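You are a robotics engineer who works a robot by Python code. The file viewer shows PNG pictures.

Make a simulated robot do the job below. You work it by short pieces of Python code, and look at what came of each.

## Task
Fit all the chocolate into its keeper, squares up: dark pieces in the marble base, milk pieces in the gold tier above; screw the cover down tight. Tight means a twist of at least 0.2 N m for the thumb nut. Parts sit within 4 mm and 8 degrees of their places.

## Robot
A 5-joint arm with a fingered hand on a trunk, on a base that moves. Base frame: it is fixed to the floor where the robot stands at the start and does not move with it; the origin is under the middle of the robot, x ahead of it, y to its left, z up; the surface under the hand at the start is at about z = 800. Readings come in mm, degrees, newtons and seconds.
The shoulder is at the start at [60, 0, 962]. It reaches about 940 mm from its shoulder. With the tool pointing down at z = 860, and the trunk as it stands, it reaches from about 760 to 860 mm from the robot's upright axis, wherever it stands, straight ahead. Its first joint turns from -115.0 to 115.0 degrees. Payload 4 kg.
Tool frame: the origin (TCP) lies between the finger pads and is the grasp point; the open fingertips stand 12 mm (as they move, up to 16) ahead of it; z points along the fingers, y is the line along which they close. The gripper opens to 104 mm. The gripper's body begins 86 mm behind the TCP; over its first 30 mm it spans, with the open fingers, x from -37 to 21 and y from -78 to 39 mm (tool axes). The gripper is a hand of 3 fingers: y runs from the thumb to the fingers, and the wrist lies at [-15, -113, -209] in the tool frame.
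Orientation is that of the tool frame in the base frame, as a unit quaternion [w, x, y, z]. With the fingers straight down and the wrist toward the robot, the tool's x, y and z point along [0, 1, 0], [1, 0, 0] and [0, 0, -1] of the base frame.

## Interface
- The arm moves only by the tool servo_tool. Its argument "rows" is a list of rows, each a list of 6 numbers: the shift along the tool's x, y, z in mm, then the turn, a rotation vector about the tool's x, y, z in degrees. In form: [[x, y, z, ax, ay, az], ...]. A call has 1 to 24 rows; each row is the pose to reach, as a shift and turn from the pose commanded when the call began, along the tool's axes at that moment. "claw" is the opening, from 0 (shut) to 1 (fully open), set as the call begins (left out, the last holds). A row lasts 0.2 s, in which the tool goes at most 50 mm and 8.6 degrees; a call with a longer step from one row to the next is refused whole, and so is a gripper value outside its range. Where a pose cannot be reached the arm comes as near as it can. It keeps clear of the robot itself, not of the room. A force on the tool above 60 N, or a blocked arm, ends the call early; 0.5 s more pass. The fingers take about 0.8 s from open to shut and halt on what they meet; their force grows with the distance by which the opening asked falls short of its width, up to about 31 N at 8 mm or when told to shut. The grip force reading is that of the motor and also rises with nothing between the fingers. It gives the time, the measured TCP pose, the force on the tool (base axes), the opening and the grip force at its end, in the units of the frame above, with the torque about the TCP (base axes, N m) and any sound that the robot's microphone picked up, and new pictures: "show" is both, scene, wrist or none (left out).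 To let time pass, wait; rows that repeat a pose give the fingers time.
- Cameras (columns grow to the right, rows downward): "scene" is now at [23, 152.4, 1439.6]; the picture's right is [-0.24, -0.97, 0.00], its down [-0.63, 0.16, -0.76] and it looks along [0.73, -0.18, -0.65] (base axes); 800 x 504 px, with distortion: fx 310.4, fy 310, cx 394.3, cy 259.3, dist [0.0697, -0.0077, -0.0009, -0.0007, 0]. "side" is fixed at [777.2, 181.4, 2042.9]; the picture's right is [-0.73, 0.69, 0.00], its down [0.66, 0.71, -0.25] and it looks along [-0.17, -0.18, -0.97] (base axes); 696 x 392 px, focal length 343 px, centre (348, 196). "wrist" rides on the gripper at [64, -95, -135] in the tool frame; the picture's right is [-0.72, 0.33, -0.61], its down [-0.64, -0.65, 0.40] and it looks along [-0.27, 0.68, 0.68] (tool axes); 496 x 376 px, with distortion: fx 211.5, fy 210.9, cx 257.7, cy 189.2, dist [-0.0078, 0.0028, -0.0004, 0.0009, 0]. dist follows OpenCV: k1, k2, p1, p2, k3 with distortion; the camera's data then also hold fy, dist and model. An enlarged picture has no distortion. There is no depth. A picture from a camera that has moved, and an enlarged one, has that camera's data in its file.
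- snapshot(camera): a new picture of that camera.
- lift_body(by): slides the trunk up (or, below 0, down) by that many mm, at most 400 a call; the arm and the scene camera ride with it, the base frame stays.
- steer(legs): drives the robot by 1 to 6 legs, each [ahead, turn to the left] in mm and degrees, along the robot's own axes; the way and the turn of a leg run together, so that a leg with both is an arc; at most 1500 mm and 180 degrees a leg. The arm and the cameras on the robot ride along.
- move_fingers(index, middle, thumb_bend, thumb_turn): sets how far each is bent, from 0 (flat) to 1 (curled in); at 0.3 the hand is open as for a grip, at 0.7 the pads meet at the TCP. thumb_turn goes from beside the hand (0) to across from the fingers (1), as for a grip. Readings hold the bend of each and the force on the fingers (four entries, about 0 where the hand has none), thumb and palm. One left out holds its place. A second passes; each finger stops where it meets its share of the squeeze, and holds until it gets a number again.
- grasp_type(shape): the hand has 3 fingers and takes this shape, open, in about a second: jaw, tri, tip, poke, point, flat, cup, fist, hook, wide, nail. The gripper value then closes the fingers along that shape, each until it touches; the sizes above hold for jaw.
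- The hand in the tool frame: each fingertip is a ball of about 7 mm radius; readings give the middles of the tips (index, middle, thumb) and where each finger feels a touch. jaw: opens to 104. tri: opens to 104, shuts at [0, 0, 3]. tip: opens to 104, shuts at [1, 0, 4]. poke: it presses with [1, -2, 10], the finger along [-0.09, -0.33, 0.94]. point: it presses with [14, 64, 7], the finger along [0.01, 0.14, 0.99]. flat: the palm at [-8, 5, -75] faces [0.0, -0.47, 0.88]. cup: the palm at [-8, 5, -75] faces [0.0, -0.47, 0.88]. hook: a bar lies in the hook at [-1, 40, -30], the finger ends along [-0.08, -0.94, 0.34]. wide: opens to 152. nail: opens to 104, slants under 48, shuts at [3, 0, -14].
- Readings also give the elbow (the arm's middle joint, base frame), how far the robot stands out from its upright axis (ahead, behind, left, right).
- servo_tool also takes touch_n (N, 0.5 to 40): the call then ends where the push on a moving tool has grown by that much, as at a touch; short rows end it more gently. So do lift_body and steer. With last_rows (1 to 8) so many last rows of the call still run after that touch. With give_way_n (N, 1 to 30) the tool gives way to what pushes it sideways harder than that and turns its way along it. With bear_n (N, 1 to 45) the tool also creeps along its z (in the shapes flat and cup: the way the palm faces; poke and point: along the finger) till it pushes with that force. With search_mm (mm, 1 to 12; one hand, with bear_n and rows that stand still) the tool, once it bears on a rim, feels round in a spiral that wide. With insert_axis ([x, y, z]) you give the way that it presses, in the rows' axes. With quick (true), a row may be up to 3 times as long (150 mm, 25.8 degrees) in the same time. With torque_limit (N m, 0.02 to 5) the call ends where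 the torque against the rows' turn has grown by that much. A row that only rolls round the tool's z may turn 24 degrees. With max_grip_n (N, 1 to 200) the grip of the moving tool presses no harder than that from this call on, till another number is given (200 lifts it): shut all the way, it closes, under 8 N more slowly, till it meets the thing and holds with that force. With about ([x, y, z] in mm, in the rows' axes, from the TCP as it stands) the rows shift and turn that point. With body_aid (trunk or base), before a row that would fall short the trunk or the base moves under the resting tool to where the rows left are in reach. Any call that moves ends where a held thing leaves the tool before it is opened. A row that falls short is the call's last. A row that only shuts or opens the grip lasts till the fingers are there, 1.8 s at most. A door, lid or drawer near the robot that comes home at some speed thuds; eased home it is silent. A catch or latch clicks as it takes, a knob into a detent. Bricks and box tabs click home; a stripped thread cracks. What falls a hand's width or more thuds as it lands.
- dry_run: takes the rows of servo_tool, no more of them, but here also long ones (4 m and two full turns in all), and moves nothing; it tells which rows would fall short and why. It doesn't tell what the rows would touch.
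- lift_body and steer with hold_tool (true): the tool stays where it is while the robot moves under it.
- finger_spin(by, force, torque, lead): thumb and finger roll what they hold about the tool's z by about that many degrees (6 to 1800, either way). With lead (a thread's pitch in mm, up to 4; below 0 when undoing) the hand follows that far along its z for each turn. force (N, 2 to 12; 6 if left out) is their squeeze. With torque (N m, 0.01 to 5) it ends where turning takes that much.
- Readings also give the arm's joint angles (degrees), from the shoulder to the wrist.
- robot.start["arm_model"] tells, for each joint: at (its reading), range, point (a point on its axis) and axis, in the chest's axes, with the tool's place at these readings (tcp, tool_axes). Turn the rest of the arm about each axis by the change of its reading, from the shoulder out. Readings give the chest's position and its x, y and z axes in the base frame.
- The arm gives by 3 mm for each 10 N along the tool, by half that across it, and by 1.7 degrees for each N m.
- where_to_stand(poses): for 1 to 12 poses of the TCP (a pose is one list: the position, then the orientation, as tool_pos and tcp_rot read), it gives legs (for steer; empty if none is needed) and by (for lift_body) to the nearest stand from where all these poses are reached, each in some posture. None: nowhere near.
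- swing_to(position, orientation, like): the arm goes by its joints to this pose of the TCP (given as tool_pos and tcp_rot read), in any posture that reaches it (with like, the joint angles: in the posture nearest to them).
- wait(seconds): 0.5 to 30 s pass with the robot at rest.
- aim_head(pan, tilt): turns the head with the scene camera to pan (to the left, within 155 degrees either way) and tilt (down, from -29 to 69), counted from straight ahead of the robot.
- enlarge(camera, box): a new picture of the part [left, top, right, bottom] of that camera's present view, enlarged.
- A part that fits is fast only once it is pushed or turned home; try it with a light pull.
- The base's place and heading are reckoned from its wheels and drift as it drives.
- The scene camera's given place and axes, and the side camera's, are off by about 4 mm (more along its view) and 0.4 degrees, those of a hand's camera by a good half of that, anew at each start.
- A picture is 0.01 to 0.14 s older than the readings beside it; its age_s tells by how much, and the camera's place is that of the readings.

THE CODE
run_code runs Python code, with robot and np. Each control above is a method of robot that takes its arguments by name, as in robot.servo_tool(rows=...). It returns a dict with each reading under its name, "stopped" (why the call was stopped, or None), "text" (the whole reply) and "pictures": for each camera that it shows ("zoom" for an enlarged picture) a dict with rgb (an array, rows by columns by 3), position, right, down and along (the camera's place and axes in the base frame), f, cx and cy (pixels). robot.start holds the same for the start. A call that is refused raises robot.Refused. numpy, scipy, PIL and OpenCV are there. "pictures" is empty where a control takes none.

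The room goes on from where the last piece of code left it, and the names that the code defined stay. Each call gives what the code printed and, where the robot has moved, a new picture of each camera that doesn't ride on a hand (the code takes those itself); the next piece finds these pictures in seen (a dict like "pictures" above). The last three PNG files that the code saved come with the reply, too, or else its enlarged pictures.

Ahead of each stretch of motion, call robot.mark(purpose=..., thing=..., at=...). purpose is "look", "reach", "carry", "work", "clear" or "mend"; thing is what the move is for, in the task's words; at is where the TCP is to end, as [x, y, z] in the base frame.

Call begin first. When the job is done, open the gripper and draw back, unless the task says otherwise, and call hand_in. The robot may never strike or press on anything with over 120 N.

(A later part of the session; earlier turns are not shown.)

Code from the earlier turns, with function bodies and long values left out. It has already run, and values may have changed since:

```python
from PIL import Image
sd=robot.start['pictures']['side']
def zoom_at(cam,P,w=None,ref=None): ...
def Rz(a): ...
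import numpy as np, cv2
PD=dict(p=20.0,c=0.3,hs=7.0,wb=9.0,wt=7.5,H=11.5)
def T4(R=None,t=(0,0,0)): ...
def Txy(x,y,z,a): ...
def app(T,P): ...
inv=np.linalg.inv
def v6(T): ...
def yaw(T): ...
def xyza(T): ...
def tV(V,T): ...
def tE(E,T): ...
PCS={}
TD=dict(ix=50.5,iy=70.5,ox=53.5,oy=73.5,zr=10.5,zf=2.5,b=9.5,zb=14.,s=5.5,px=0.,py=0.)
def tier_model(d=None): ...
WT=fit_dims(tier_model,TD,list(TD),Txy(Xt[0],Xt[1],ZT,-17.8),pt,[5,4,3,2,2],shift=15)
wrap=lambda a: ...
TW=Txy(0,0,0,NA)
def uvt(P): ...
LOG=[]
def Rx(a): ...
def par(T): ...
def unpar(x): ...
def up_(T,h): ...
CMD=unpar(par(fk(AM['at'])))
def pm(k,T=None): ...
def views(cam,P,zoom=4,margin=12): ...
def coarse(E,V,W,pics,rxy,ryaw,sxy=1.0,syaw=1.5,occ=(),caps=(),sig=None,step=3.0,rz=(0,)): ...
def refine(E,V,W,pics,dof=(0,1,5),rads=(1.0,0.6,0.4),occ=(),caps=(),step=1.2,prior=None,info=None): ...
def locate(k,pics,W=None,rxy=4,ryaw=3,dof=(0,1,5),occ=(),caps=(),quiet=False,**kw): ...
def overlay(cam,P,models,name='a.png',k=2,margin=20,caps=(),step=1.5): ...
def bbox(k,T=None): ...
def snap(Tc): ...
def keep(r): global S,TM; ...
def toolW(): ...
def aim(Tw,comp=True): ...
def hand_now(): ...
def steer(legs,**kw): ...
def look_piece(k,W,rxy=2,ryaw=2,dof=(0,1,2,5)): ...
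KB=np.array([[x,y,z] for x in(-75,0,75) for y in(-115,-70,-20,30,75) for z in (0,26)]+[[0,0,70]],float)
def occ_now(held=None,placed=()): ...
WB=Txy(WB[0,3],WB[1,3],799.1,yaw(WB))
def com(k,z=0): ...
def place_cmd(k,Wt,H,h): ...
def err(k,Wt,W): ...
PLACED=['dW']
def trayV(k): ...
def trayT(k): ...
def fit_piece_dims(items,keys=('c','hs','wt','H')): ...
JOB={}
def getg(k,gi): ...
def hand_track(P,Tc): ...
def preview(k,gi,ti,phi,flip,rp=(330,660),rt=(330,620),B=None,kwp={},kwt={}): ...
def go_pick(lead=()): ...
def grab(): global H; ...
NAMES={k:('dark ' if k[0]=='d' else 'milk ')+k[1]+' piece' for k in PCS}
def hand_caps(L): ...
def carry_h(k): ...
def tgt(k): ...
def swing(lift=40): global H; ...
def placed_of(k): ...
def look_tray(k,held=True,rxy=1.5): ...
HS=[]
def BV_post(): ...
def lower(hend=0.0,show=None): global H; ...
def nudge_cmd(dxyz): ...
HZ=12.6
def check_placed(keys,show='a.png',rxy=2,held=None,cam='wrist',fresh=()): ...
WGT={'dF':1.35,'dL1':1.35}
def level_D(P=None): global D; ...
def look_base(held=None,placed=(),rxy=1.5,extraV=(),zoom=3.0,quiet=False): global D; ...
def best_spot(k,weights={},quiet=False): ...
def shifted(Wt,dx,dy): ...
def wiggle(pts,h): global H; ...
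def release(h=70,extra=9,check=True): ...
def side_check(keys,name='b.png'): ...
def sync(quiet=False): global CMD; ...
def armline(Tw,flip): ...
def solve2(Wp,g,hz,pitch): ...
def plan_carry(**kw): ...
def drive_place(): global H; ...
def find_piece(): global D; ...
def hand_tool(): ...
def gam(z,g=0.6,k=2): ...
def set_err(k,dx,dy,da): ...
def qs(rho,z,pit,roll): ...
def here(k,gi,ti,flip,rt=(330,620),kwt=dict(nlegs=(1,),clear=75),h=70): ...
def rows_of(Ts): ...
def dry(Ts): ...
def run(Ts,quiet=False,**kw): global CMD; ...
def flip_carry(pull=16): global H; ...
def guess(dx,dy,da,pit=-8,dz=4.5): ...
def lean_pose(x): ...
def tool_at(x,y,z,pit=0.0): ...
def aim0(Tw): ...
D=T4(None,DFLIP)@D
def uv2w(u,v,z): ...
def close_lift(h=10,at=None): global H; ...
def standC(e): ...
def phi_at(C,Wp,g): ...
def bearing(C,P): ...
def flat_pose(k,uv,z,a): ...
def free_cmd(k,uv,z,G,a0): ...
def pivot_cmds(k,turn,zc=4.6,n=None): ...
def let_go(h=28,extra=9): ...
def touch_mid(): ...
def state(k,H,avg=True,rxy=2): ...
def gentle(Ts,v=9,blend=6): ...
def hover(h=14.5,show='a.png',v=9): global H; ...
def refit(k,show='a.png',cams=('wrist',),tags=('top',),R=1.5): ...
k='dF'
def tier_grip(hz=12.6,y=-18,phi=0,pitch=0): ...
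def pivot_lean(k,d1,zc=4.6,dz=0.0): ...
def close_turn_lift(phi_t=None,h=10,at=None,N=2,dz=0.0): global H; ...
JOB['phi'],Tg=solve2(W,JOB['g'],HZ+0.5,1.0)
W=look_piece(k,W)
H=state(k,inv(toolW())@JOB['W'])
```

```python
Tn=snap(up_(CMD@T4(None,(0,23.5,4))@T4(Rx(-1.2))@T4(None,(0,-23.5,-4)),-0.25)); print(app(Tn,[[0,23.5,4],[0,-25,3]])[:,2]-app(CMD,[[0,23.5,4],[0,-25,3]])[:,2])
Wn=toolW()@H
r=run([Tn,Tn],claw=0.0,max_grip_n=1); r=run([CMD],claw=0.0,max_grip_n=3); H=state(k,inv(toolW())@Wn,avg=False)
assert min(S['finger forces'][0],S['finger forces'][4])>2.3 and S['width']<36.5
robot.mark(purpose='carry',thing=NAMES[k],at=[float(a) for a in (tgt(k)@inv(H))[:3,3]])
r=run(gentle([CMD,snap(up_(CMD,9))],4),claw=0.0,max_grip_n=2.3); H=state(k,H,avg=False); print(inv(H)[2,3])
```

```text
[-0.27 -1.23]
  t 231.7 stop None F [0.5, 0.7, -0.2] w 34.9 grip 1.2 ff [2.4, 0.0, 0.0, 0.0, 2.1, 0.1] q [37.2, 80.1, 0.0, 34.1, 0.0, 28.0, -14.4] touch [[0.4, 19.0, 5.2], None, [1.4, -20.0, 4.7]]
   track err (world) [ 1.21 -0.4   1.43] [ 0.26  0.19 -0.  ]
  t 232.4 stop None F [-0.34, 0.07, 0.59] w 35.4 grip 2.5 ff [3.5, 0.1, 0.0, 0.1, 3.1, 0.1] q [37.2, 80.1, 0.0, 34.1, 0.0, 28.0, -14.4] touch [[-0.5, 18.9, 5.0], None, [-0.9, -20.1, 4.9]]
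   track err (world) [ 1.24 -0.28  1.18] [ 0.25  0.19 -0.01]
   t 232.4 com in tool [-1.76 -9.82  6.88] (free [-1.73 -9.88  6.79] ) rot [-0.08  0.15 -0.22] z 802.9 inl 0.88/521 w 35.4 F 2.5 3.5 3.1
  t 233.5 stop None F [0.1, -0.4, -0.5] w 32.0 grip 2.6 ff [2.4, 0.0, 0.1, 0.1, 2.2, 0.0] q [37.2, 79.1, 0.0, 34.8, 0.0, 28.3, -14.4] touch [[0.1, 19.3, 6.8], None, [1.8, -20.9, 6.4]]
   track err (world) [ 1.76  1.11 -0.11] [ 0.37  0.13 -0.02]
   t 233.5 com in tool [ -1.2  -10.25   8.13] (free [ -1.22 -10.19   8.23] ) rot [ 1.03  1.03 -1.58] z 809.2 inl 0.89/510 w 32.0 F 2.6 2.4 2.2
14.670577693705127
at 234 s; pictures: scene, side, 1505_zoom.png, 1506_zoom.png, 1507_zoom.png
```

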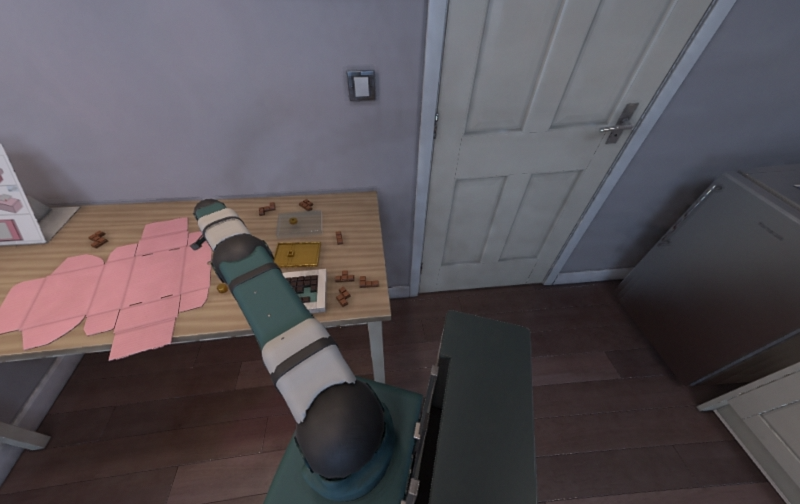

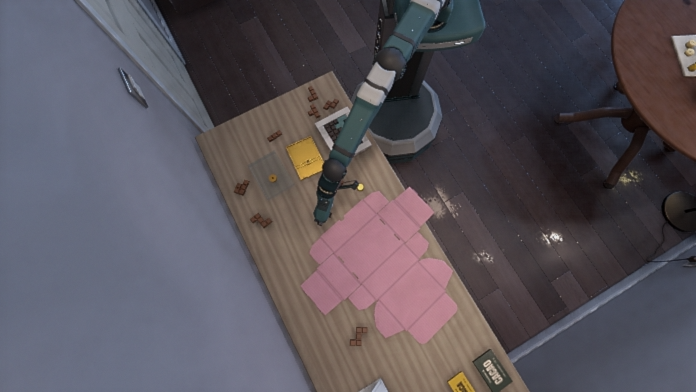

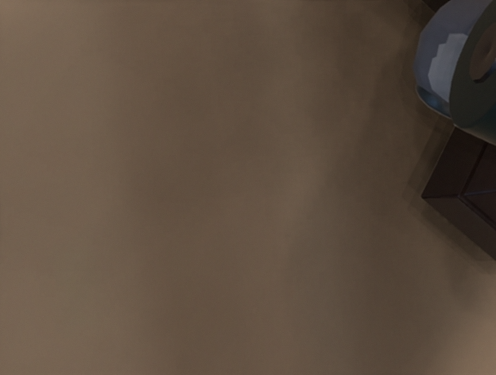

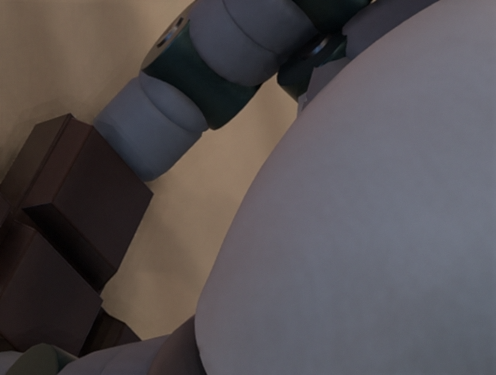

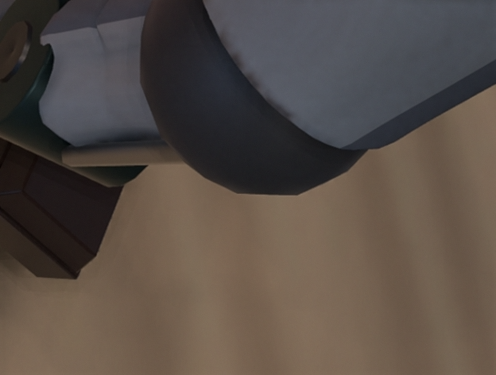

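```python
for L in LOG:
    t=L.get('touch'); f=L.get('finger forces')
    if t and t[0] is not None and t[2] is not None:
        ft=L['fingertips']
        print('%.1f z%.0f w%.1f g%.1f ff %.1f %.1f  tz %.1f %.1f  ty %.1f %.1f tipy %.1f %.1f tipz %.1f %.1f Fz %.1f'%(L['time_s'],L['tool_pos'][2],L['width'],L['finger_force'],f[0],f[4],t[0][2],t[2][2],t[0][1],t[2][1],ft[0][1],ft[2][1],ft[0][2],ft[2][2],(L.get('mean force') or L['force'])[2]))
print(PD)
```

```text
16.2 z817 w15.4 g5.8 ff 4.9 5.8  tz 6.0 7.8  ty 10.1 -10.9 tipy 14.3 -14.2 tipz 3.8 2.7 Fz 0.2
23.1 z812 w20.7 g7.9 ff 3.1 3.8  tz 5.2 6.2  ty 11.9 -13.1 tipy 17.0 -16.4 tipz 2.5 2.7 Fz 1.2
23.1 z812 w20.7 g7.9 ff 3.1 3.8  tz 5.2 6.2  ty 11.9 -13.1 tipy 17.0 -16.4 tipz 2.5 2.7 Fz 1.2
24.2 z824 w18.8 g4.1 ff 3.6 3.7  tz 4.6 5.6  ty 12.1 -12.0 tipy 15.6 -16.1 tipz 4.0 2.3 Fz 0.5
26.2 z824 w18.3 g3.7 ff 3.4 3.5  tz 6.0 6.1  ty 12.3 -11.6 tipy 15.6 -16.1 tipz 4.0 2.3 Fz -0.4
26.2 z824 w18.3 g3.7 ff 3.4 3.5  tz 6.0 6.1  ty 12.3 -11.6 tipy 15.6 -16.1 tipz 4.0 2.3 Fz -0.4
27.7 z905 w18.3 g4.0 ff 3.3 3.5  tz 5.9 6.2  ty 13.2 -12.0 tipy 15.6 -16.1 tipz 4.0 2.3 Fz -0.1
31.0 z904 w16.1 g3.1 ff 3.2 3.7  tz 6.1 5.6  ty 10.9 -11.3 tipy 15.0 -16.4 tipz 3.1 3.1 Fz -0.3
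38.5 z813 w16.9 g4.8 ff 11.0 4.2  tz 10.4 6.2  ty 17.2 -12.1 tipy 17.5 -16.0 tipz 4.3 3.4 Fz 6.8
39.6 z818 w16.9 g1.8 ff 2.3 2.3  tz 4.7 7.4  ty 11.5 -13.5 tipy 16.3 -17.1 tipz 4.1 2.2 Fz -0.6
42.1 z818 w17.8 g1.8 ff 2.2 2.0  tz 4.7 6.2  ty 10.9 -12.9 tipy 16.3 -17.1 tipz 4.1 2.2 Fz -0.1
44.6 z818 w17.8 g2.8 ff 2.1 2.1  tz 4.9 6.3  ty 12.1 -12.7 tipy 16.3 -17.1 tipz 4.1 2.2 Fz -0.2
47.4 z898 w17.8 g1.7 ff 2.2 2.0  tz 5.2 5.6  ty 10.5 -12.0 tipy 16.3 -17.1 tipz 4.1 2.2 Fz -0.4
50.6 z899 w17.8 g1.6 ff 2.3 2.0  tz 5.0 5.7  ty 11.0 -13.2 tipy 16.3 -17.1 tipz 4.1 2.2 Fz -0.3
51.9 z846 w18.0 g2.2 ff 2.0 2.0  tz 5.1 5.2  ty 11.4 -12.7 tipy 16.3 -17.1 tipz 4.1 2.2 Fz -0.9
53.5 z833 w18.0 g1.6 ff 3.0 2.1  tz 6.9 5.9  ty 12.6 -12.7 tipy 16.3 -17.1 tipz 4.1 2.2 Fz -0.2
63.4 z813 w13.3 g3.9 ff 5.4 1.5  tz 10.6 5.7  ty 19.5 -11.4 tipy 18.1 -16.0 tipz 5.8 3.6 Fz 3.1
64.4 z821 w14.4 g2.2 ff 3.2 3.3  tz 5.1 6.7  ty 11.8 -12.4 tipy 15.7 -15.8 tipz 5.2 2.6 Fz -1.0
67.1 z897 w14.1 g2.0 ff 2.9 3.2  tz 5.5 5.7  ty 12.5 -12.6 tipy 15.7 -15.8 tipz 5.2 2.6 Fz 0.9
71.0 z895 w14.1 g1.8 ff 3.0 2.9  tz 6.0 5.8  ty 11.9 -12.7 tipy 15.7 -15.8 tipz 5.2 2.6 Fz 0.7
72.3 z848 w14.2 g1.6 ff 2.8 2.9  tz 5.7 5.3  ty 12.1 -12.3 tipy 15.7 -16.1 tipz 5.2 3.3 Fz 0.6
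74.0 z833 w11.6 g2.3 ff 2.7 3.2  tz 6.1 6.2  ty 12.2 -12.0 tipy 15.7 -16.0 tipz 5.2 3.3 Fz 0.5
74.7 z834 w11.2 g2.2 ff 2.7 3.0  tz 6.5 5.7  ty 12.2 -11.2 tipy 15.7 -16.0 tipz 5.2 3.3 Fz 1.0
75.2 z834 w11.7 g2.5 ff 2.8 3.1  tz 6.6 6.7  ty 11.8 -11.0 tipy 15.7 -16.0 tipz 5.2 3.3 Fz -0.1
86.8 z812 w55.6 g3.0 ff 2.5 3.4  tz 4.2 4.7  ty 29.5 -33.4 tipy 33.7 -37.2 tipz 3.8 3.1 Fz 0.4
87.8 z822 w56.3 g2.2 ff 2.0 2.1  tz 3.2 3.8  ty 29.3 -30.6 tipy 33.7 -37.2 tipz 3.8 3.1 Fz 0.4
93.5 z893 w56.4 g1.9 ff 2.0 1.9  tz 4.3 3.7  ty 29.4 -29.6 tipy 33.7 -37.2 tipz 3.8 3.1 Fz -0.2
99.0 z892 w55.9 g1.9 ff 1.9 1.7  tz 4.7 4.2  ty 29.0 -29.8 tipy 33.7 -37.2 tipz 3.8 3.1 Fz -0.8
100.8 z846 w55.9 g2.3 ff 1.9 1.7  tz 4.7 3.8  ty 28.5 -30.1 tipy 33.7 -37.2 tipz 3.8 3.1 Fz -0.9
102.0 z840 w55.9 g1.9 ff 1.8 1.7  tz 5.5 4.9  ty 29.4 -30.0 tipy 33.7 -37.2 tipz 3.8 3.1 Fz -1.0
103.4 z839 w55.9 g1.8 ff 1.8 1.9  tz 5.0 3.9  ty 29.2 -29.7 tipy 33.7 -36.5 tipz 3.8 3.1 Fz 1.4
104.6 z838 w55.7 g1.5 ff 4.5 1.9  tz 9.1 4.4  ty 34.2 -30.0 tipy 33.7 -36.5 tipz 3.8 3.1 Fz 2.3
113.9 z811 w55.7 g3.1 ff 2.3 3.6  tz 5.1 6.6  ty 26.3 -36.8 tipy 31.9 -39.5 tipz 4.0 2.6 Fz 2.0
114.9 z823 w55.2 g2.1 ff 2.3 2.4  tz 4.8 4.6  ty 26.5 -33.4 tipy 33.1 -39.5 tipz 4.2 2.6 Fz -0.9
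119.1 z893 w55.2 g1.9 ff 2.1 2.0  tz 4.9 5.5  ty 27.1 -33.2 tipy 33.1 -39.5 tipz 4.2 2.6 Fz -0.2
122.2 z893 w55.2 g1.9 ff 2.0 1.9  tz 5.0 4.5  ty 27.1 -32.4 tipy 33.1 -39.5 tipz 4.2 2.6 Fz -0.3
123.6 z846 w55.2 g2.0 ff 2.1 2.0  tz 4.7 4.5  ty 27.0 -33.2 tipy 33.1 -39.5 tipz 4.2 2.6 Fz -0.4
124.9 z838 w54.9 g2.0 ff 4.4 2.2  tz 8.6 4.9  ty 30.0 -32.8 tipy 33.1 -39.5 tipz 4.2 2.6 Fz 2.2
137.2 z812 w35.9 g2.7 ff 2.9 2.8  tz 4.1 4.3  ty 18.6 -20.7 tipy 24.5 -26.8 tipz 4.3 3.3 Fz 0.5
138.2 z822 w33.6 g2.0 ff 2.6 2.5  tz 5.2 4.4  ty 18.8 -21.1 tipy 24.5 -26.8 tipz 4.3 3.3 Fz -0.5
140.2 z890 w33.9 g2.1 ff 2.6 2.6  tz 4.3 3.1  ty 18.6 -20.6 tipy 24.5 -26.8 tipz 4.3 3.3 Fz 0.0
142.2 z888 w33.9 g2.2 ff 2.6 2.6  tz 4.7 4.2  ty 18.3 -20.7 tipy 24.5 -26.8 tipz 4.3 3.3 Fz -1.0
143.4 z846 w33.9 g1.6 ff 2.6 2.6  tz 5.1 3.8  ty 19.8 -20.6 tipy 24.5 -26.8 tipz 4.3 3.3 Fz -0.5
144.7 z838 w34.5 g2.2 ff 2.2 10.8  tz 5.6 9.5  ty 18.5 -28.6 tipy 23.3 -26.8 tipz 4.3 3.3 Fz 8.9
145.4 z839 w34.5 g2.2 ff 2.5 4.3  tz 4.7 6.1  ty 18.7 -25.3 tipy 23.3 -26.8 tipz 4.3 3.3 Fz 1.9
152.9 z811 w56.1 g3.1 ff 2.2 2.8  tz 3.9 5.7  ty 28.9 -32.4 tipy 35.7 -35.4 tipz 4.2 2.9 Fz 0.4
153.8 z822 w55.9 g1.7 ff 2.1 2.0  tz 4.1 5.0  ty 28.5 -29.9 tipy 35.7 -35.4 tipz 4.2 2.9 Fz -0.4
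156.2 z970 w56.3 g1.5 ff 1.8 1.7  tz 3.7 4.6  ty 29.7 -29.9 tipy 35.7 -35.4 tipz 4.2 2.9 Fz -0.1
159.6 z931 w56.2 g2.4 ff 1.7 1.5  tz 5.3 4.8  ty 30.1 -29.5 tipy 35.7 -35.4 tipz 4.2 2.9 Fz -0.6
161.0 z932 w56.2 g2.8 ff 1.8 1.5  tz 5.1 5.6  ty 29.4 -29.6 tipy 35.7 -35.4 tipz 4.2 2.9 Fz -0.2
185.2 z813 w57.5 g3.3 ff 2.2 2.0  tz 7.7 6.5  ty 33.2 -32.7 tipy 36.0 -36.3 tipz 3.8 2.8 Fz 1.0
186.3 z820 w56.1 g1.7 ff 1.9 1.8  tz 4.8 4.7  ty 28.9 -30.8 tipy 35.0 -36.3 tipz 4.7 2.8 Fz -0.7
188.2 z849 w56.2 g2.2 ff 1.7 1.5  tz 4.4 5.0  ty 28.3 -29.7 tipy 35.0 -35.1 tipz 4.7 3.1 Fz -0.5
189.9 z848 w56.2 g2.0 ff 2.1 2.0  tz 5.6 5.2  ty 30.1 -30.1 tipy 35.0 -36.5 tipz 4.7 3.4 Fz 1.0
192.7 z824 w56.2 g2.1 ff 1.7 1.7  tz 4.9 6.0  ty 30.5 -29.7 tipy 35.0 -36.3 tipz 4.7 3.4 Fz -0.7
194.6 z813 w56.2 g2.7 ff 1.9 2.1  tz 5.0 5.0  ty 28.8 -29.7 tipy 35.0 -36.3 tipz 4.7 3.4 Fz 1.0
197.2 z813 w56.3 g2.2 ff 2.1 2.0  tz 5.2 4.6  ty 30.2 -30.1 tipy 35.0 -36.3 tipz 4.7 3.4 Fz 0.3
205.0 z813 w14.2 g2.4 ff 3.9 6.5  tz 5.2 6.8  ty 6.4 -15.3 tipy 12.0 -17.6 tipz 3.9 3.6 Fz 3.1
206.0 z822 w13.0 g1.6 ff 3.1 2.9  tz 5.0 4.9  ty 7.3 -11.0 tipy 13.1 -17.9 tipz 4.1 2.7 Fz -0.4
210.4 z895 w12.9 g1.8 ff 2.4 2.5  tz 5.8 6.3  ty 7.6 -11.9 tipy 12.8 -16.9 tipz 3.8 3.1 Fz -0.2
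213.8 z895 w12.9 g1.8 ff 2.5 2.5  tz 5.9 5.8  ty 8.0 -12.6 tipy 12.8 -16.9 tipz 3.8 3.1 Fz 0.3
216.2 z846 w13.3 g2.1 ff 2.6 2.4  tz 6.3 6.1  ty 7.6 -11.7 tipy 12.8 -16.9 tipz 3.8 3.1 Fz -0.5
217.3 z840 w13.4 g1.7 ff 2.6 5.3  tz 6.4 8.4  ty 8.6 -15.7 tipy 12.8 -16.9 tipz 3.8 3.1 Fz 3.0
225.2 z811 w38.2 g3.2 ff 1.5 2.5  tz 5.3 7.1  ty 18.5 -24.5 tipy 23.8 -26.9 tipz 4.0 3.2 Fz 1.4
227.2 z822 w22.3 g0.1 ff 1.3 0.9  tz 11.0 9.8  ty 18.9 -17.0 tipy 17.9 -19.9 tipz 4.0 3.2 Fz 2.0
230.8 z812 w35.4 g2.5 ff 3.4 3.1  tz 4.6 6.0  ty 19.9 -19.6 tipy 23.5 -24.9 tipz 3.7 3.3 Fz 1.0
231.7 z813 w34.9 g1.2 ff 2.4 2.1  tz 5.2 4.7  ty 19.0 -20.0 tipy 25.7 -24.9 tipz 4.1 3.3 Fz -0.2
232.4 z813 w35.4 g2.5 ff 3.5 3.1  tz 5.0 4.9  ty 18.9 -20.1 tipy 23.7 -24.9 tipz 4.5 3.3 Fz 0.6
233.5 z820 w32.0 g2.6 ff 2.4 2.2  tz 6.8 6.4  ty 19.3 -20.9 tipy 23.7 -25.7 tipz 4.5 3.1 Fz -0.5
{'p': 20.0, 'c': 0.39, 'hs': 7.3, 'wb': 9.0, 'wt': 7.52, 'H': 11.66}
at 234 s; pictures: none, as the robot has not moved
```

```python
robot.mark(purpose='mend',thing=NAMES[k],at=[float(a) for a in up_(toolW(),-9)[:3,3]])
r=run(gentle([CMD,snap(up_(Tn,1.3))],5),quiet=True); Wn=toolW()@H
r=run([snap(up_(Tn,0.8)),snap(up_(Tn,-0.3)),snap(up_(Tn,-0.3))],claw=43/103.5)
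W=look_piece(k,Txy(Wn[0,3],Wn[1,3],802,yaw(Wn))); JOB['W']=W; print('   tcp in piece',(inv(W)@toolW())[:3,3])
HS.clear(); r=run([CMD],claw=0.0,max_grip_n=2.5); H=state(k,inv(toolW())@W)
```

```text
t 236.1 stop None F [0.1, -0.6, 1.3] w 42.8 grip 0.0 ff [1.0, 0.0, 0.0, 0.1, 0.0, 0.0] q [37.2, 79.9, 0.0, 34.7, 0.0, 27.2, -14.6] touch [[2.6, 30.4, 12.3], None, None]
   track err (world) [3.07 0.59 2.19] [-0.17  0.03 -0.15]
   dF moved [ 1.14 -1.08  1.83] rot [0.   0.   2.03] q 1.77 inl 0.83 n 339
   tcp in piece [-19.05  30.33  13.33]
  t 237.2 stop None F [0.23, 0.11, 1.6] w 36.3 grip 2.9 ff [3.8, 0.1, 0.1, 0.1, 2.8, 0.1] q [37.2, 80.0, 0.0, 34.6, 0.0, 27.3, -14.6] touch [[1.4, 21.3, 6.7], None, [0.9, -21.2, 4.6]]
   track err (world) [2.88 0.78 1.99] [-0.12  0.03 -0.17]
   t 237.2 com in tool [ -1.92 -10.38   6.4 ] (free [ -1.92 -10.38   6.4 ] ) rot [-0.33  0.26 -0.05] z 803.9 inl 0.88/534 w 36.3 F 2.9 3.8 2.8
at 237 s; pictures: scene, side, 1520_zoom.png, 1521_zoom.png, 1522_zoom.png
```

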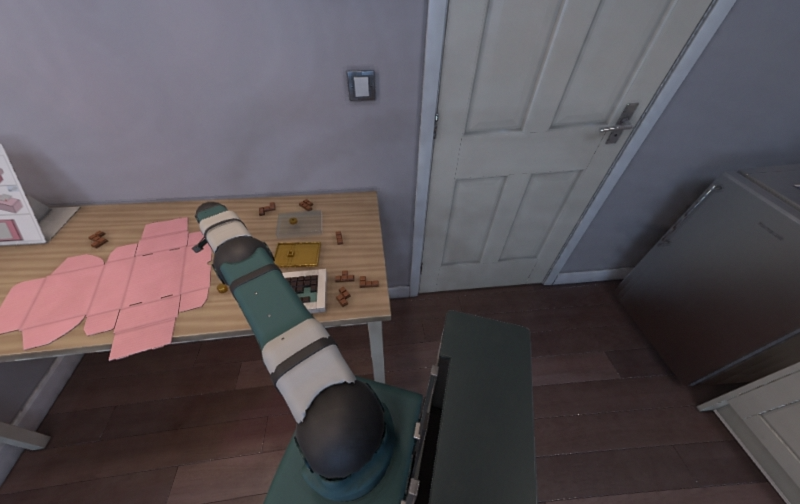

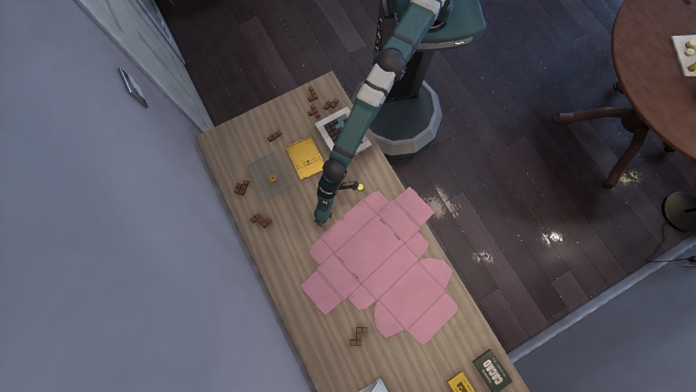

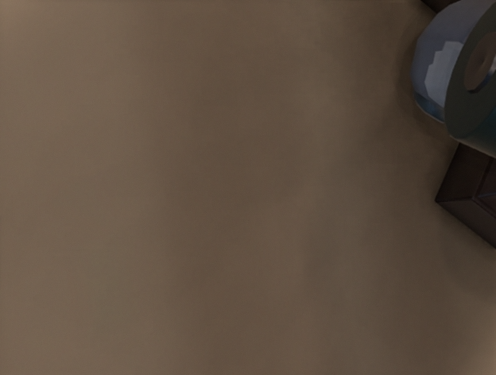

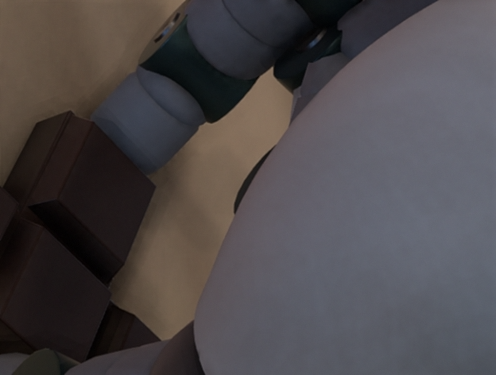

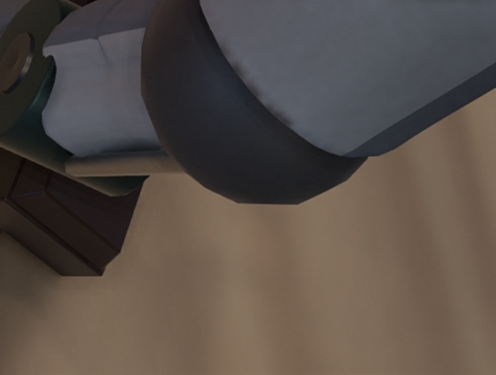

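```python
robot.mark(purpose='carry',thing=NAMES[k],at=[float(a) for a in (tgt(k)@inv(H))[:3,3]])
r=run(gentle([CMD,snap(up_(CMD,10))],4)); H=state(k,H,avg=False); print(inv(H)[2,3])
```

```text
t 238.3 stop None F [0.3, 0.2, -0.8] w 36.4 grip 2.5 ff [2.7, 0.0, 0.0, 0.0, 2.5, 0.1] q [37.1, 78.5, 0.0, 35.9, 0.0, 27.5, -14.6] touch [[0.5, 19.0, 4.3], None, [0.9, -20.9, 5.0]]
   track err (world) [ 1.86  0.68 -0.23] [ 0.01 -0.04 -0.05]
   t 238.3 com in tool [ -1.96 -10.39   6.46] (free [ -1.96 -10.39   6.46] ) rot [ 0.62  0.78 -0.23] z 811.5 inl 0.87/530 w 36.4 F 2.5 2.7 2.5
13.035231356279171
at 238 s; pictures: scene, side, 1528_zoom.png, 1529_zoom.png, 1530_zoom.png
```

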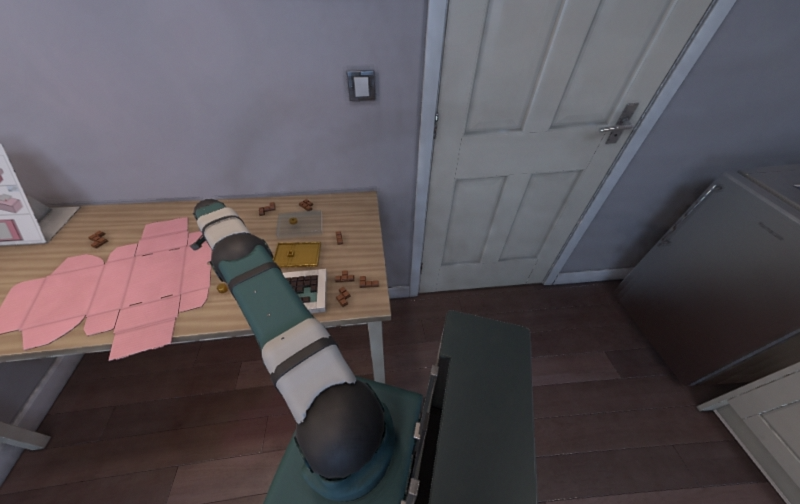

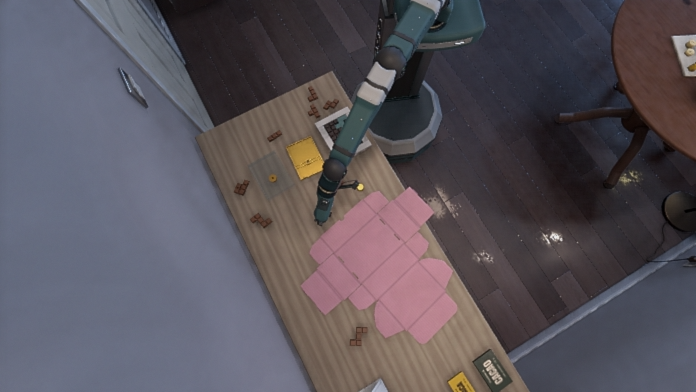

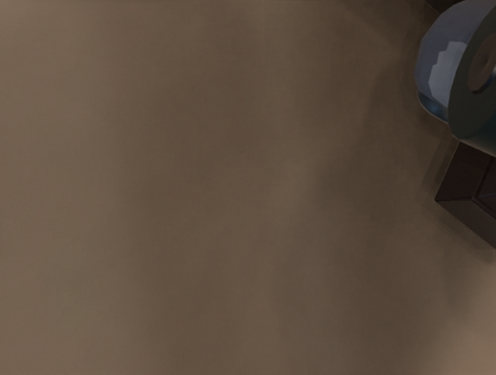

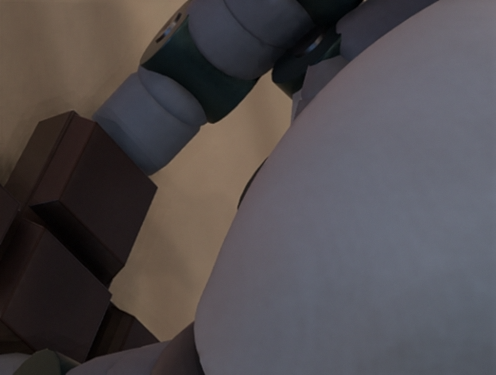

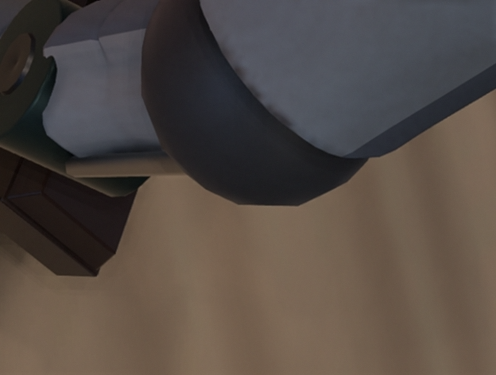

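```python
JOB['kwt']=dict(nlegs=(1,),clear=65,hpref=90,hw=0.1,qmax=106); plan_carry()
def carry(xm,lift=25,v=30):
    """in to a middle pose over the table, drive, and on to the pose over the place"""
    global H
    k=JOB['k']; x0=par(CMD); x0[2]+=lift; x2=par(JOB['Tpre2']); x=x2.copy(); x[:2]=xm
    r=run(gentle([CMD,unpar(x0),unpar(x)],v,blend=25),quiet=True); assert not r['stopped']; H=state(k,H)
    if JOB['place']['legs']: r=steer(JOB['place']['legs']); assert not r['stopped']
    if np.linalg.norm(CMD[:3,3]-JOB['Tpre2'][:3,3])>3: r=run(gentle([CMD,JOB['Tpre2']],v)); assert not r['stopped']
    H=state(k,H); look_tray(k,rxy=8)
    if placed_of(k): check_placed(placed_of(k),show=None,rxy=0,held=(k,H))
    JOB['Wt']=best_spot(k,WGT); print('   lean needed %.2f'%place_cmd(k,JOB['Wt'],H,14)[1],'err',err(k,JOB['Wt'],toolW()@H))
carry((590,-62),v=34)
overlay('wrist',app(WB,KB),[(*pm(kk,PCS[kk]['T']),(0,255,0)) for kk in placed_of(k)]+[(*pm(k,toolW()@H),(255,255,0))],'a.png',k=3,margin=5,step=2);
```

```text
legs [[228.3, 22.58]] end [  11. -145.   91.] rho 320 q1 103 az -11.8 clear 89 cost 2.4
[[355.0, -554.0], [394.0, -448.0], [420.0, -338.0], [435.0, -226.0]] [ 793.99  -36.78 -289.59  141.83  -14.5 ] [ 435.42 -102.23 -217.44  141.83  -16.16] [102.85  20.17   0.   137.75   0.   -16.08 -16.16]
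Traceback (most recent call last):
  File "code135", line 12, in <module>
    carry((590,-62),v=34)
    ~~~~~^^^^^^^^^^^^^^^^
  File "code135", line 6, in carry
    r=run(gentle([CMD,unpar(x0),unpar(x)],v,blend=25),quiet=True); assert not r['stopped']; H=state(k,H)
                                                                          ^^^^^^^^^^^^^^^^
AssertionError
at 241 s; pictures: scene, side
```

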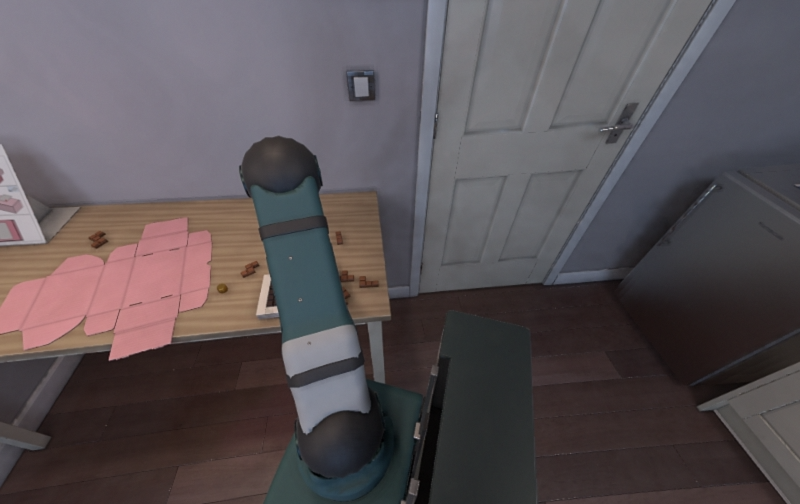

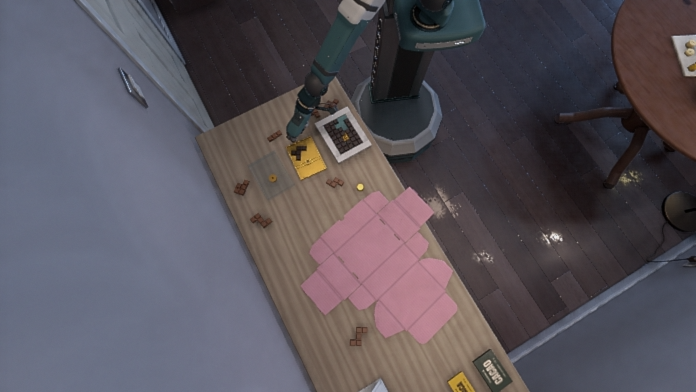

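```python
print(S['text']); print(uvt(toolW()[:3,3]),toolW()[2,3])
z=zoom_at('side',app(WT,[0,-20,5]),90,sd); Image.fromarray(gam(z,0.6,1.6)).save('b.png')
w=robot.snapshot(camera='wrist')['pictures']['wrist']; Image.fromarray(gam(w,0.7,2.5)).save('a.png')
```

```text
time_s: 241.2
tool_pos: [552.7, -321.1, 883.1]
tcp_rot: [0.067, 0.645, 0.759, -0.052]
force: [0.0, 0.4, -0.3]
torque: [0.04, 0.0, -0.01]
width: 23.8
finger_force: 0.1
shape: tip
bend: [0.61, 0.93, 0.59, 1.0]
finger forces: [0.1, 0.1, 0.0, 0.0, 0.0, 0.1]
fingertips: [[0.0, 16.4, 4.3], [-9.0, -3.7, -48.6], [0.2, -20.7, 3.2]]
joint angles: [57.3, 42.3, 0.0, 97.4, 0.0, 1.7, -15.6]
elbow: [179.1, -303.1, 1339.8]
joints allow a turn about the tool's z of: [0.0, 0.0]
trunk travel left (down, up): [-625.0, 365.0]
robot x, y, heading: [-114.2, -339.4, 54.2]
stands out: [457.0, 286.0, 326.0, 569.0]
chest position: [-111.7, -341.3, 1112.7]
chest axes: [[0.5848, 0.8112, -0.0005], [-0.8112, 0.5848, 0.0005], [0.0007, 0.0001, 1.0]]
head pan, tilt: [-74.9, 47.9]
stopped in row 13: the held thing left the tool; the commanded pose is now the measured one
[ 613.53 -186.35] 887.7041625374129
at 242 s; pictures: b.png, a.png
```

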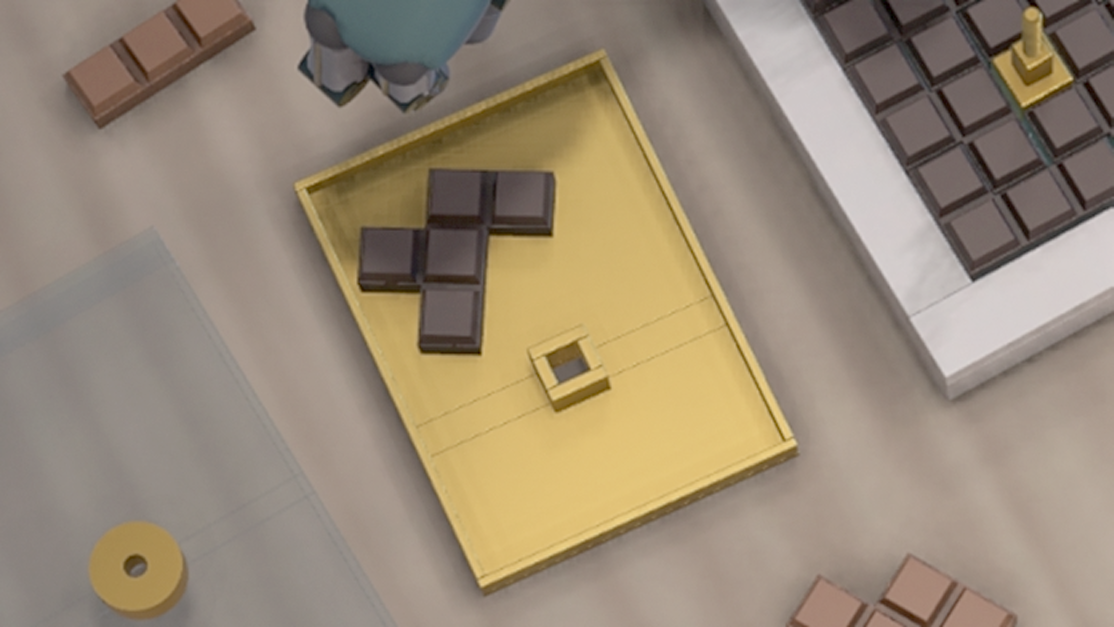

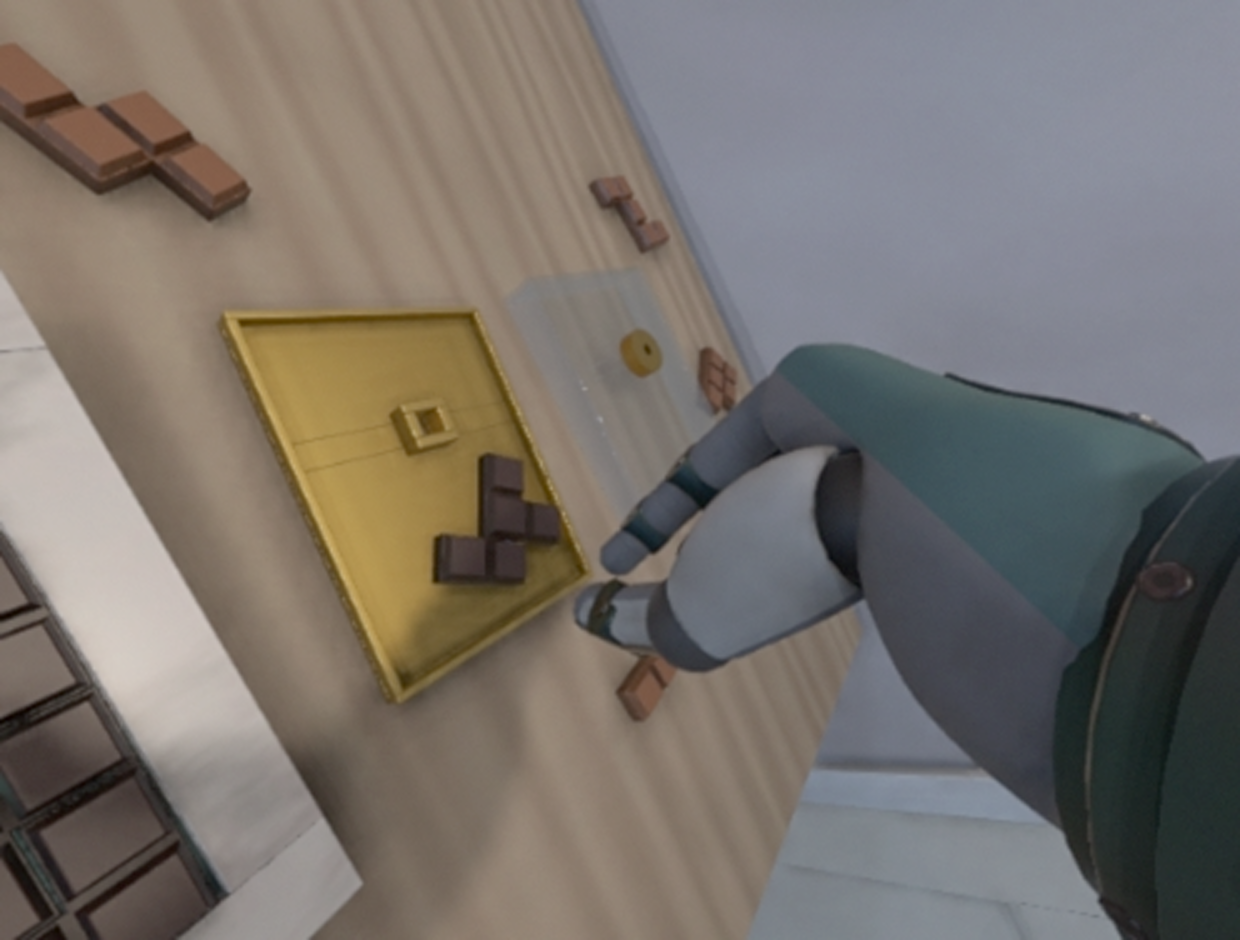

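```python
r=keep(robot.wait(seconds=0.5)); sync()
TE,TV=tier_model(); TB=np.array([[x,y,z] for x in(-54,54) for y in(-94,54) for z in(0,10)],float)
look_base(None,PLACED,rxy=6); 
p0,ps=views('wrist',app(WT,TB),3.5); caps=hand_now(); W,q=coarse(TE,TV,WT,ps,6,2,1.5,1.0,(),caps,rz=(-2,0,2)); inf={}; W=refine(TE,TV,W,ps,(0,1,2,5),(2,1,.6,.4),(),caps,info=inf); print(xyza(W)-xyza(WT),q,inf); WT=W
k='dF'; zf=WT[2,3]+TD['zf']
p0,pss=views('side',app(WT,TB),6); E,V=pm(k)
W0=Txy(0,0,zf,yaw(toolW()@H)+8); W0[:2,3]+=app(WT,[18,-50,0])[:2]-app(W0,com(k))[:2]
W,q=coarse(E,V,W0,pss,16,20,2.0,3.0); print(q); W=look_piece(k,W,rxy=9,ryaw=4); W=look_piece(k,W,rxy=0); PCS[k]['T']=W
Wr=inv(WT)@W; print('in tier',xyza(Wr),app(Wr,com(k)),'grip dirs',wrap(yaw(inv(TW)@W)),wrap(yaw(inv(TW)@W)+90))
for gi in (0,2):
    g_=getg(k,gi); print(gi,app(Wr,np.r_[g_['a'],0])[:2],app(Wr,np.r_[g_['b'],0])[:2])
overlay('wrist',app(WT,TB),[(*pm(k,W),(0,255,0)),(tE(TE,WT),tV(TV,WT),(255,0,0))],'a.png',k=3,margin=5,step=2);
```

```text
sync [ 2.45 -2.08 -0.8   0.21 -0.11 -0.09] rms 0.25 mis 0.00 track [-1.96  2.47 -0.73 -0.14  0.04  0.03] tips [  2.    4.9   3.9  -9.   -4.  -47.1  -0.1  -8.1   3.1]
   base seen off by [ 1.06 -5.66  3.15 -0.03] tilt [-0.11 -3.78] q 4.00 inl 0.97 n 330
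[-5.88 -2.73 -3.26  0.56] 1.5635330164617403 {'inl': np.float64(0.23120567375886525), 'n': 1410, 'med': 0.1533529953293365}
1.6821771796559166
   dF moved [-6.03  3.68  1.76] rot [0.   0.   6.13] q 1.30 inl 0.28 n 511
   dF moved [-0.53  0.04  0.8 ] rot [ 0.    0.   -0.25] q 0.00 inl 0.28 n 516
in tier [ 12.15 -90.35   5.3  -30.41] [  8.47 -65.01   5.3 ] grip dirs -33.32671402652443 56.67328597347557
0 [-27.51 -43.89] [ 36.43 -81.42]
2 [ -2.22 -79.28] [ 25.18 -32.58]
at 242 s; pictures: scene, side, a.png
```

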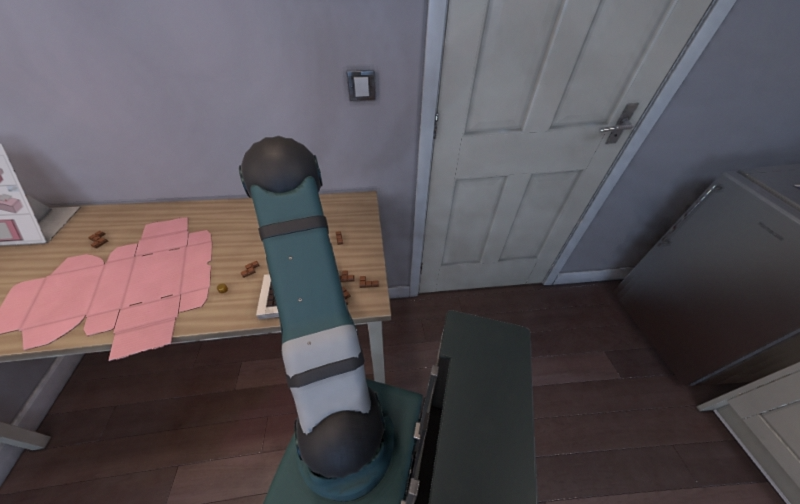

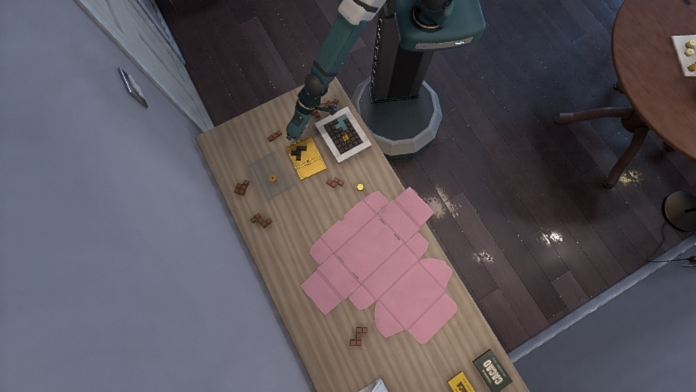

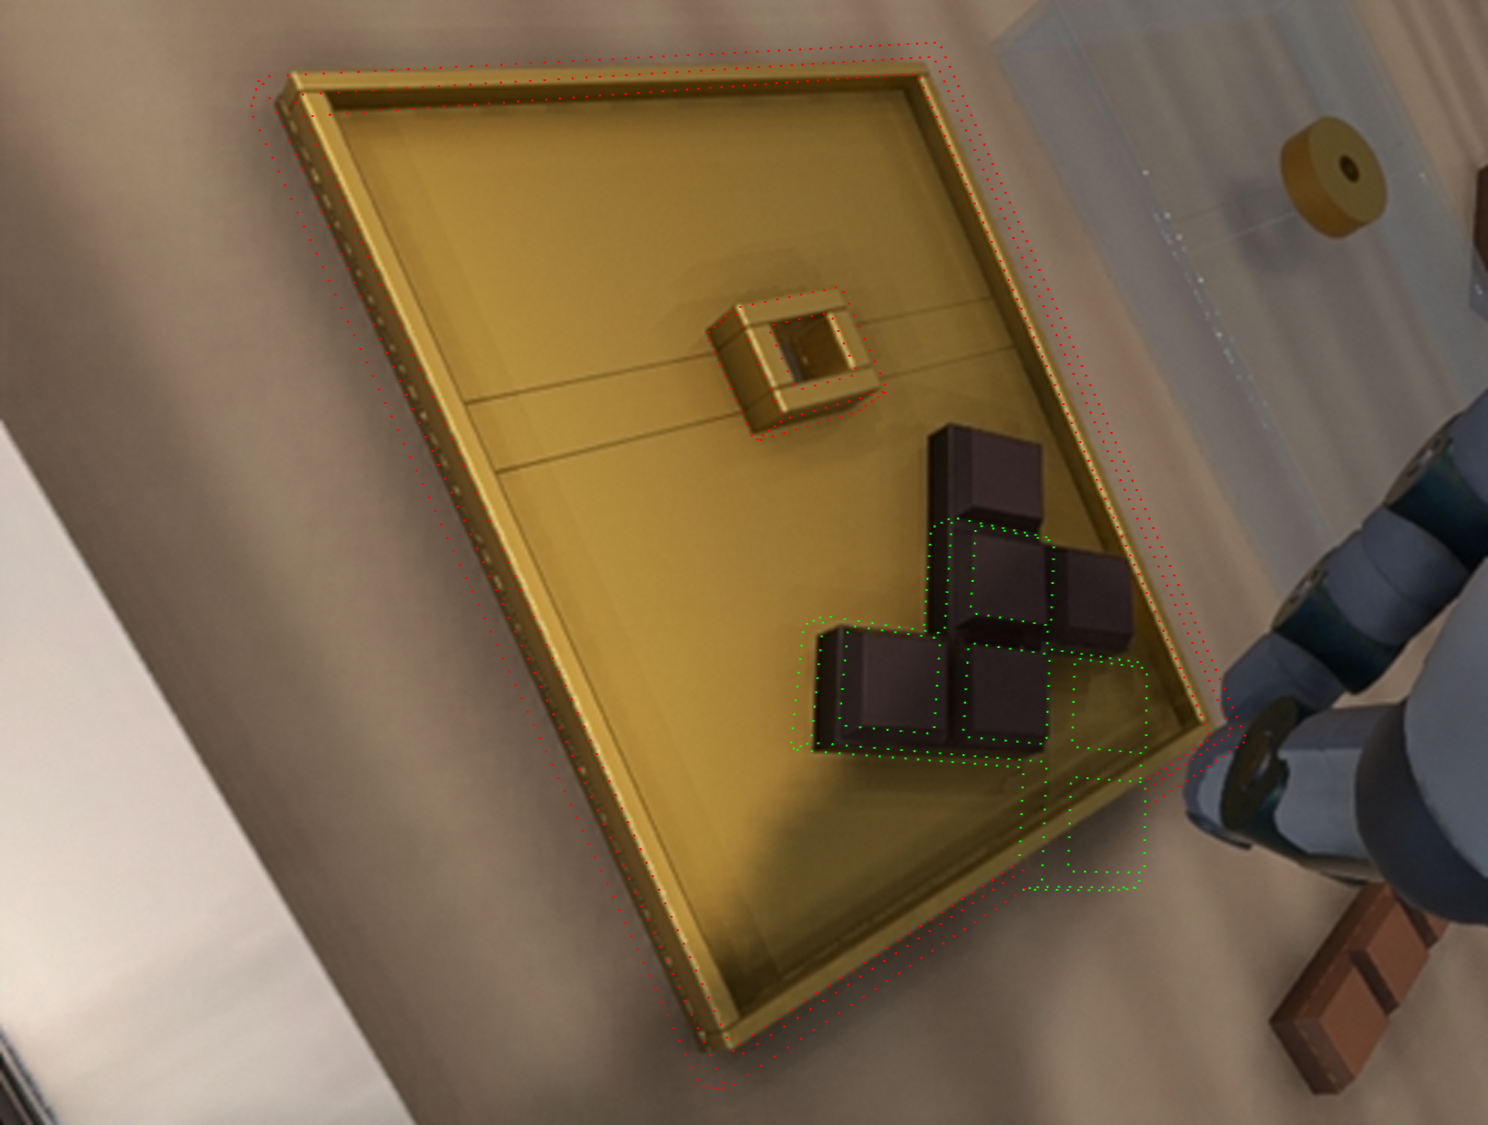

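```python
level_D(); WT=Txy(576.16,-247.44,800.71,-17.71); print(xyza(D))
p0,pss=views('side',app(WT,TB),6); inf={}; W=refine(TE,TV,WT,pss,(0,1,5),(2,1.2,.8),info=inf); print('side tier',xyza(W)-xyza(WT),inf); WT=W
zf=WT[2,3]+TD['zf']; best=[]
for a in (-75,-70,-65,-60):
    W0=Txy(0,0,zf,a-14.2); W0[:2,3]+=app(WT,[22,-48,0])[:2]-app(W0,com(k))[:2]
    W,q=coarse(E,V,W0,pss,14,3,1.5,3.0); best.append((q,W))
W=max(best,key=lambda t:t[0])[1]; W=locate(k,pss,W=W,rxy=2,ryaw=3); PCS[k]['T']=W
def look_tier(held=None,rxy=1.5,pieces=(),quiet=False):
    global D
    level_D(WT[:3,3]); p0,ps=views('wrist',app(WT,TB),3.0); occ=occ_now(held,pieces); caps=hand_now(); W1=WT; inf={}; q=0
    if rxy>2: W1,q=coarse(TE,TV,WT,ps,rxy,2,1.5,1.0,occ,caps,rz=(-4,-2,0,2,4))
    W1=refine(TE,TV,W1,ps,(0,1,2,5),(2,1,.6,.4,.3),occ,caps,info=inf)
    if not quiet: print('   tier seen off by',xyza(W1)-xyza(WT),'q %.2f inl %.2f n %d'%(q,inf['inl'],inf['n']))
    assert inf['inl']>0.4,inf
    D=WT@inv(W1)@D
look_tier(rxy=9,pieces=['dF']); look_tier(pieces=['dF'])
W=look_piece(k,W,rxy=3); PCS[k]['T']=W
Wr=inv(WT)@W; print('in tier',xyza(Wr),app(Wr,com(k)),'grip dirs',wrap(yaw(inv(TW)@W)),wrap(yaw(inv(TW)@W)+90))
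for gi in (0,2):
    g_=getg(k,gi); print(gi,app(Wr,np.r_[g_['a'],0])[:2],app(Wr,np.r_[g_['b'],0])[:2])
overlay('wrist',app(WT,TB),[(*pm(k,W),(0,255,0)),(tE(TE,WT),tV(TV,WT),(255,0,0))],'a.png',k=3,margin=5,step=2);
```

```text
[-7.6  -3.19 -0.    0.06]
side tier [ 0.11 -0.05  0.    0.08] {'inl': np.float64(0.5467440361057382), 'n': 1551, 'med': 0.09952317630999306}
   dF moved [0.42 0.5  0.  ] rot [ 0.    0.   -0.18] q 1.05 inl 0.12 n 595
   tier seen off by [-1.38 -1.36 -0.51  0.05] q 1.75 inl 0.77 n 1308
   tier seen off by [-0.01 -0.01  0.01 -0.01] q 0.00 inl 0.77 n 1311
   dF moved [ 1.36 -0.27 -0.64] rot [0.   0.   1.93] q 1.11 inl 0.15 n 483
in tier [ 27.68 -75.08   2.1  -57.83] [ 36.09 -50.89   2.1 ] grip dirs -61.22427773571084 28.775722264289158
0 [ 13.87 -15.57] [ 53.35 -78.33]
2 [ 20.02 -58.63] [ 65.85 -29.8 ]
at 242 s; pictures: a.png
```

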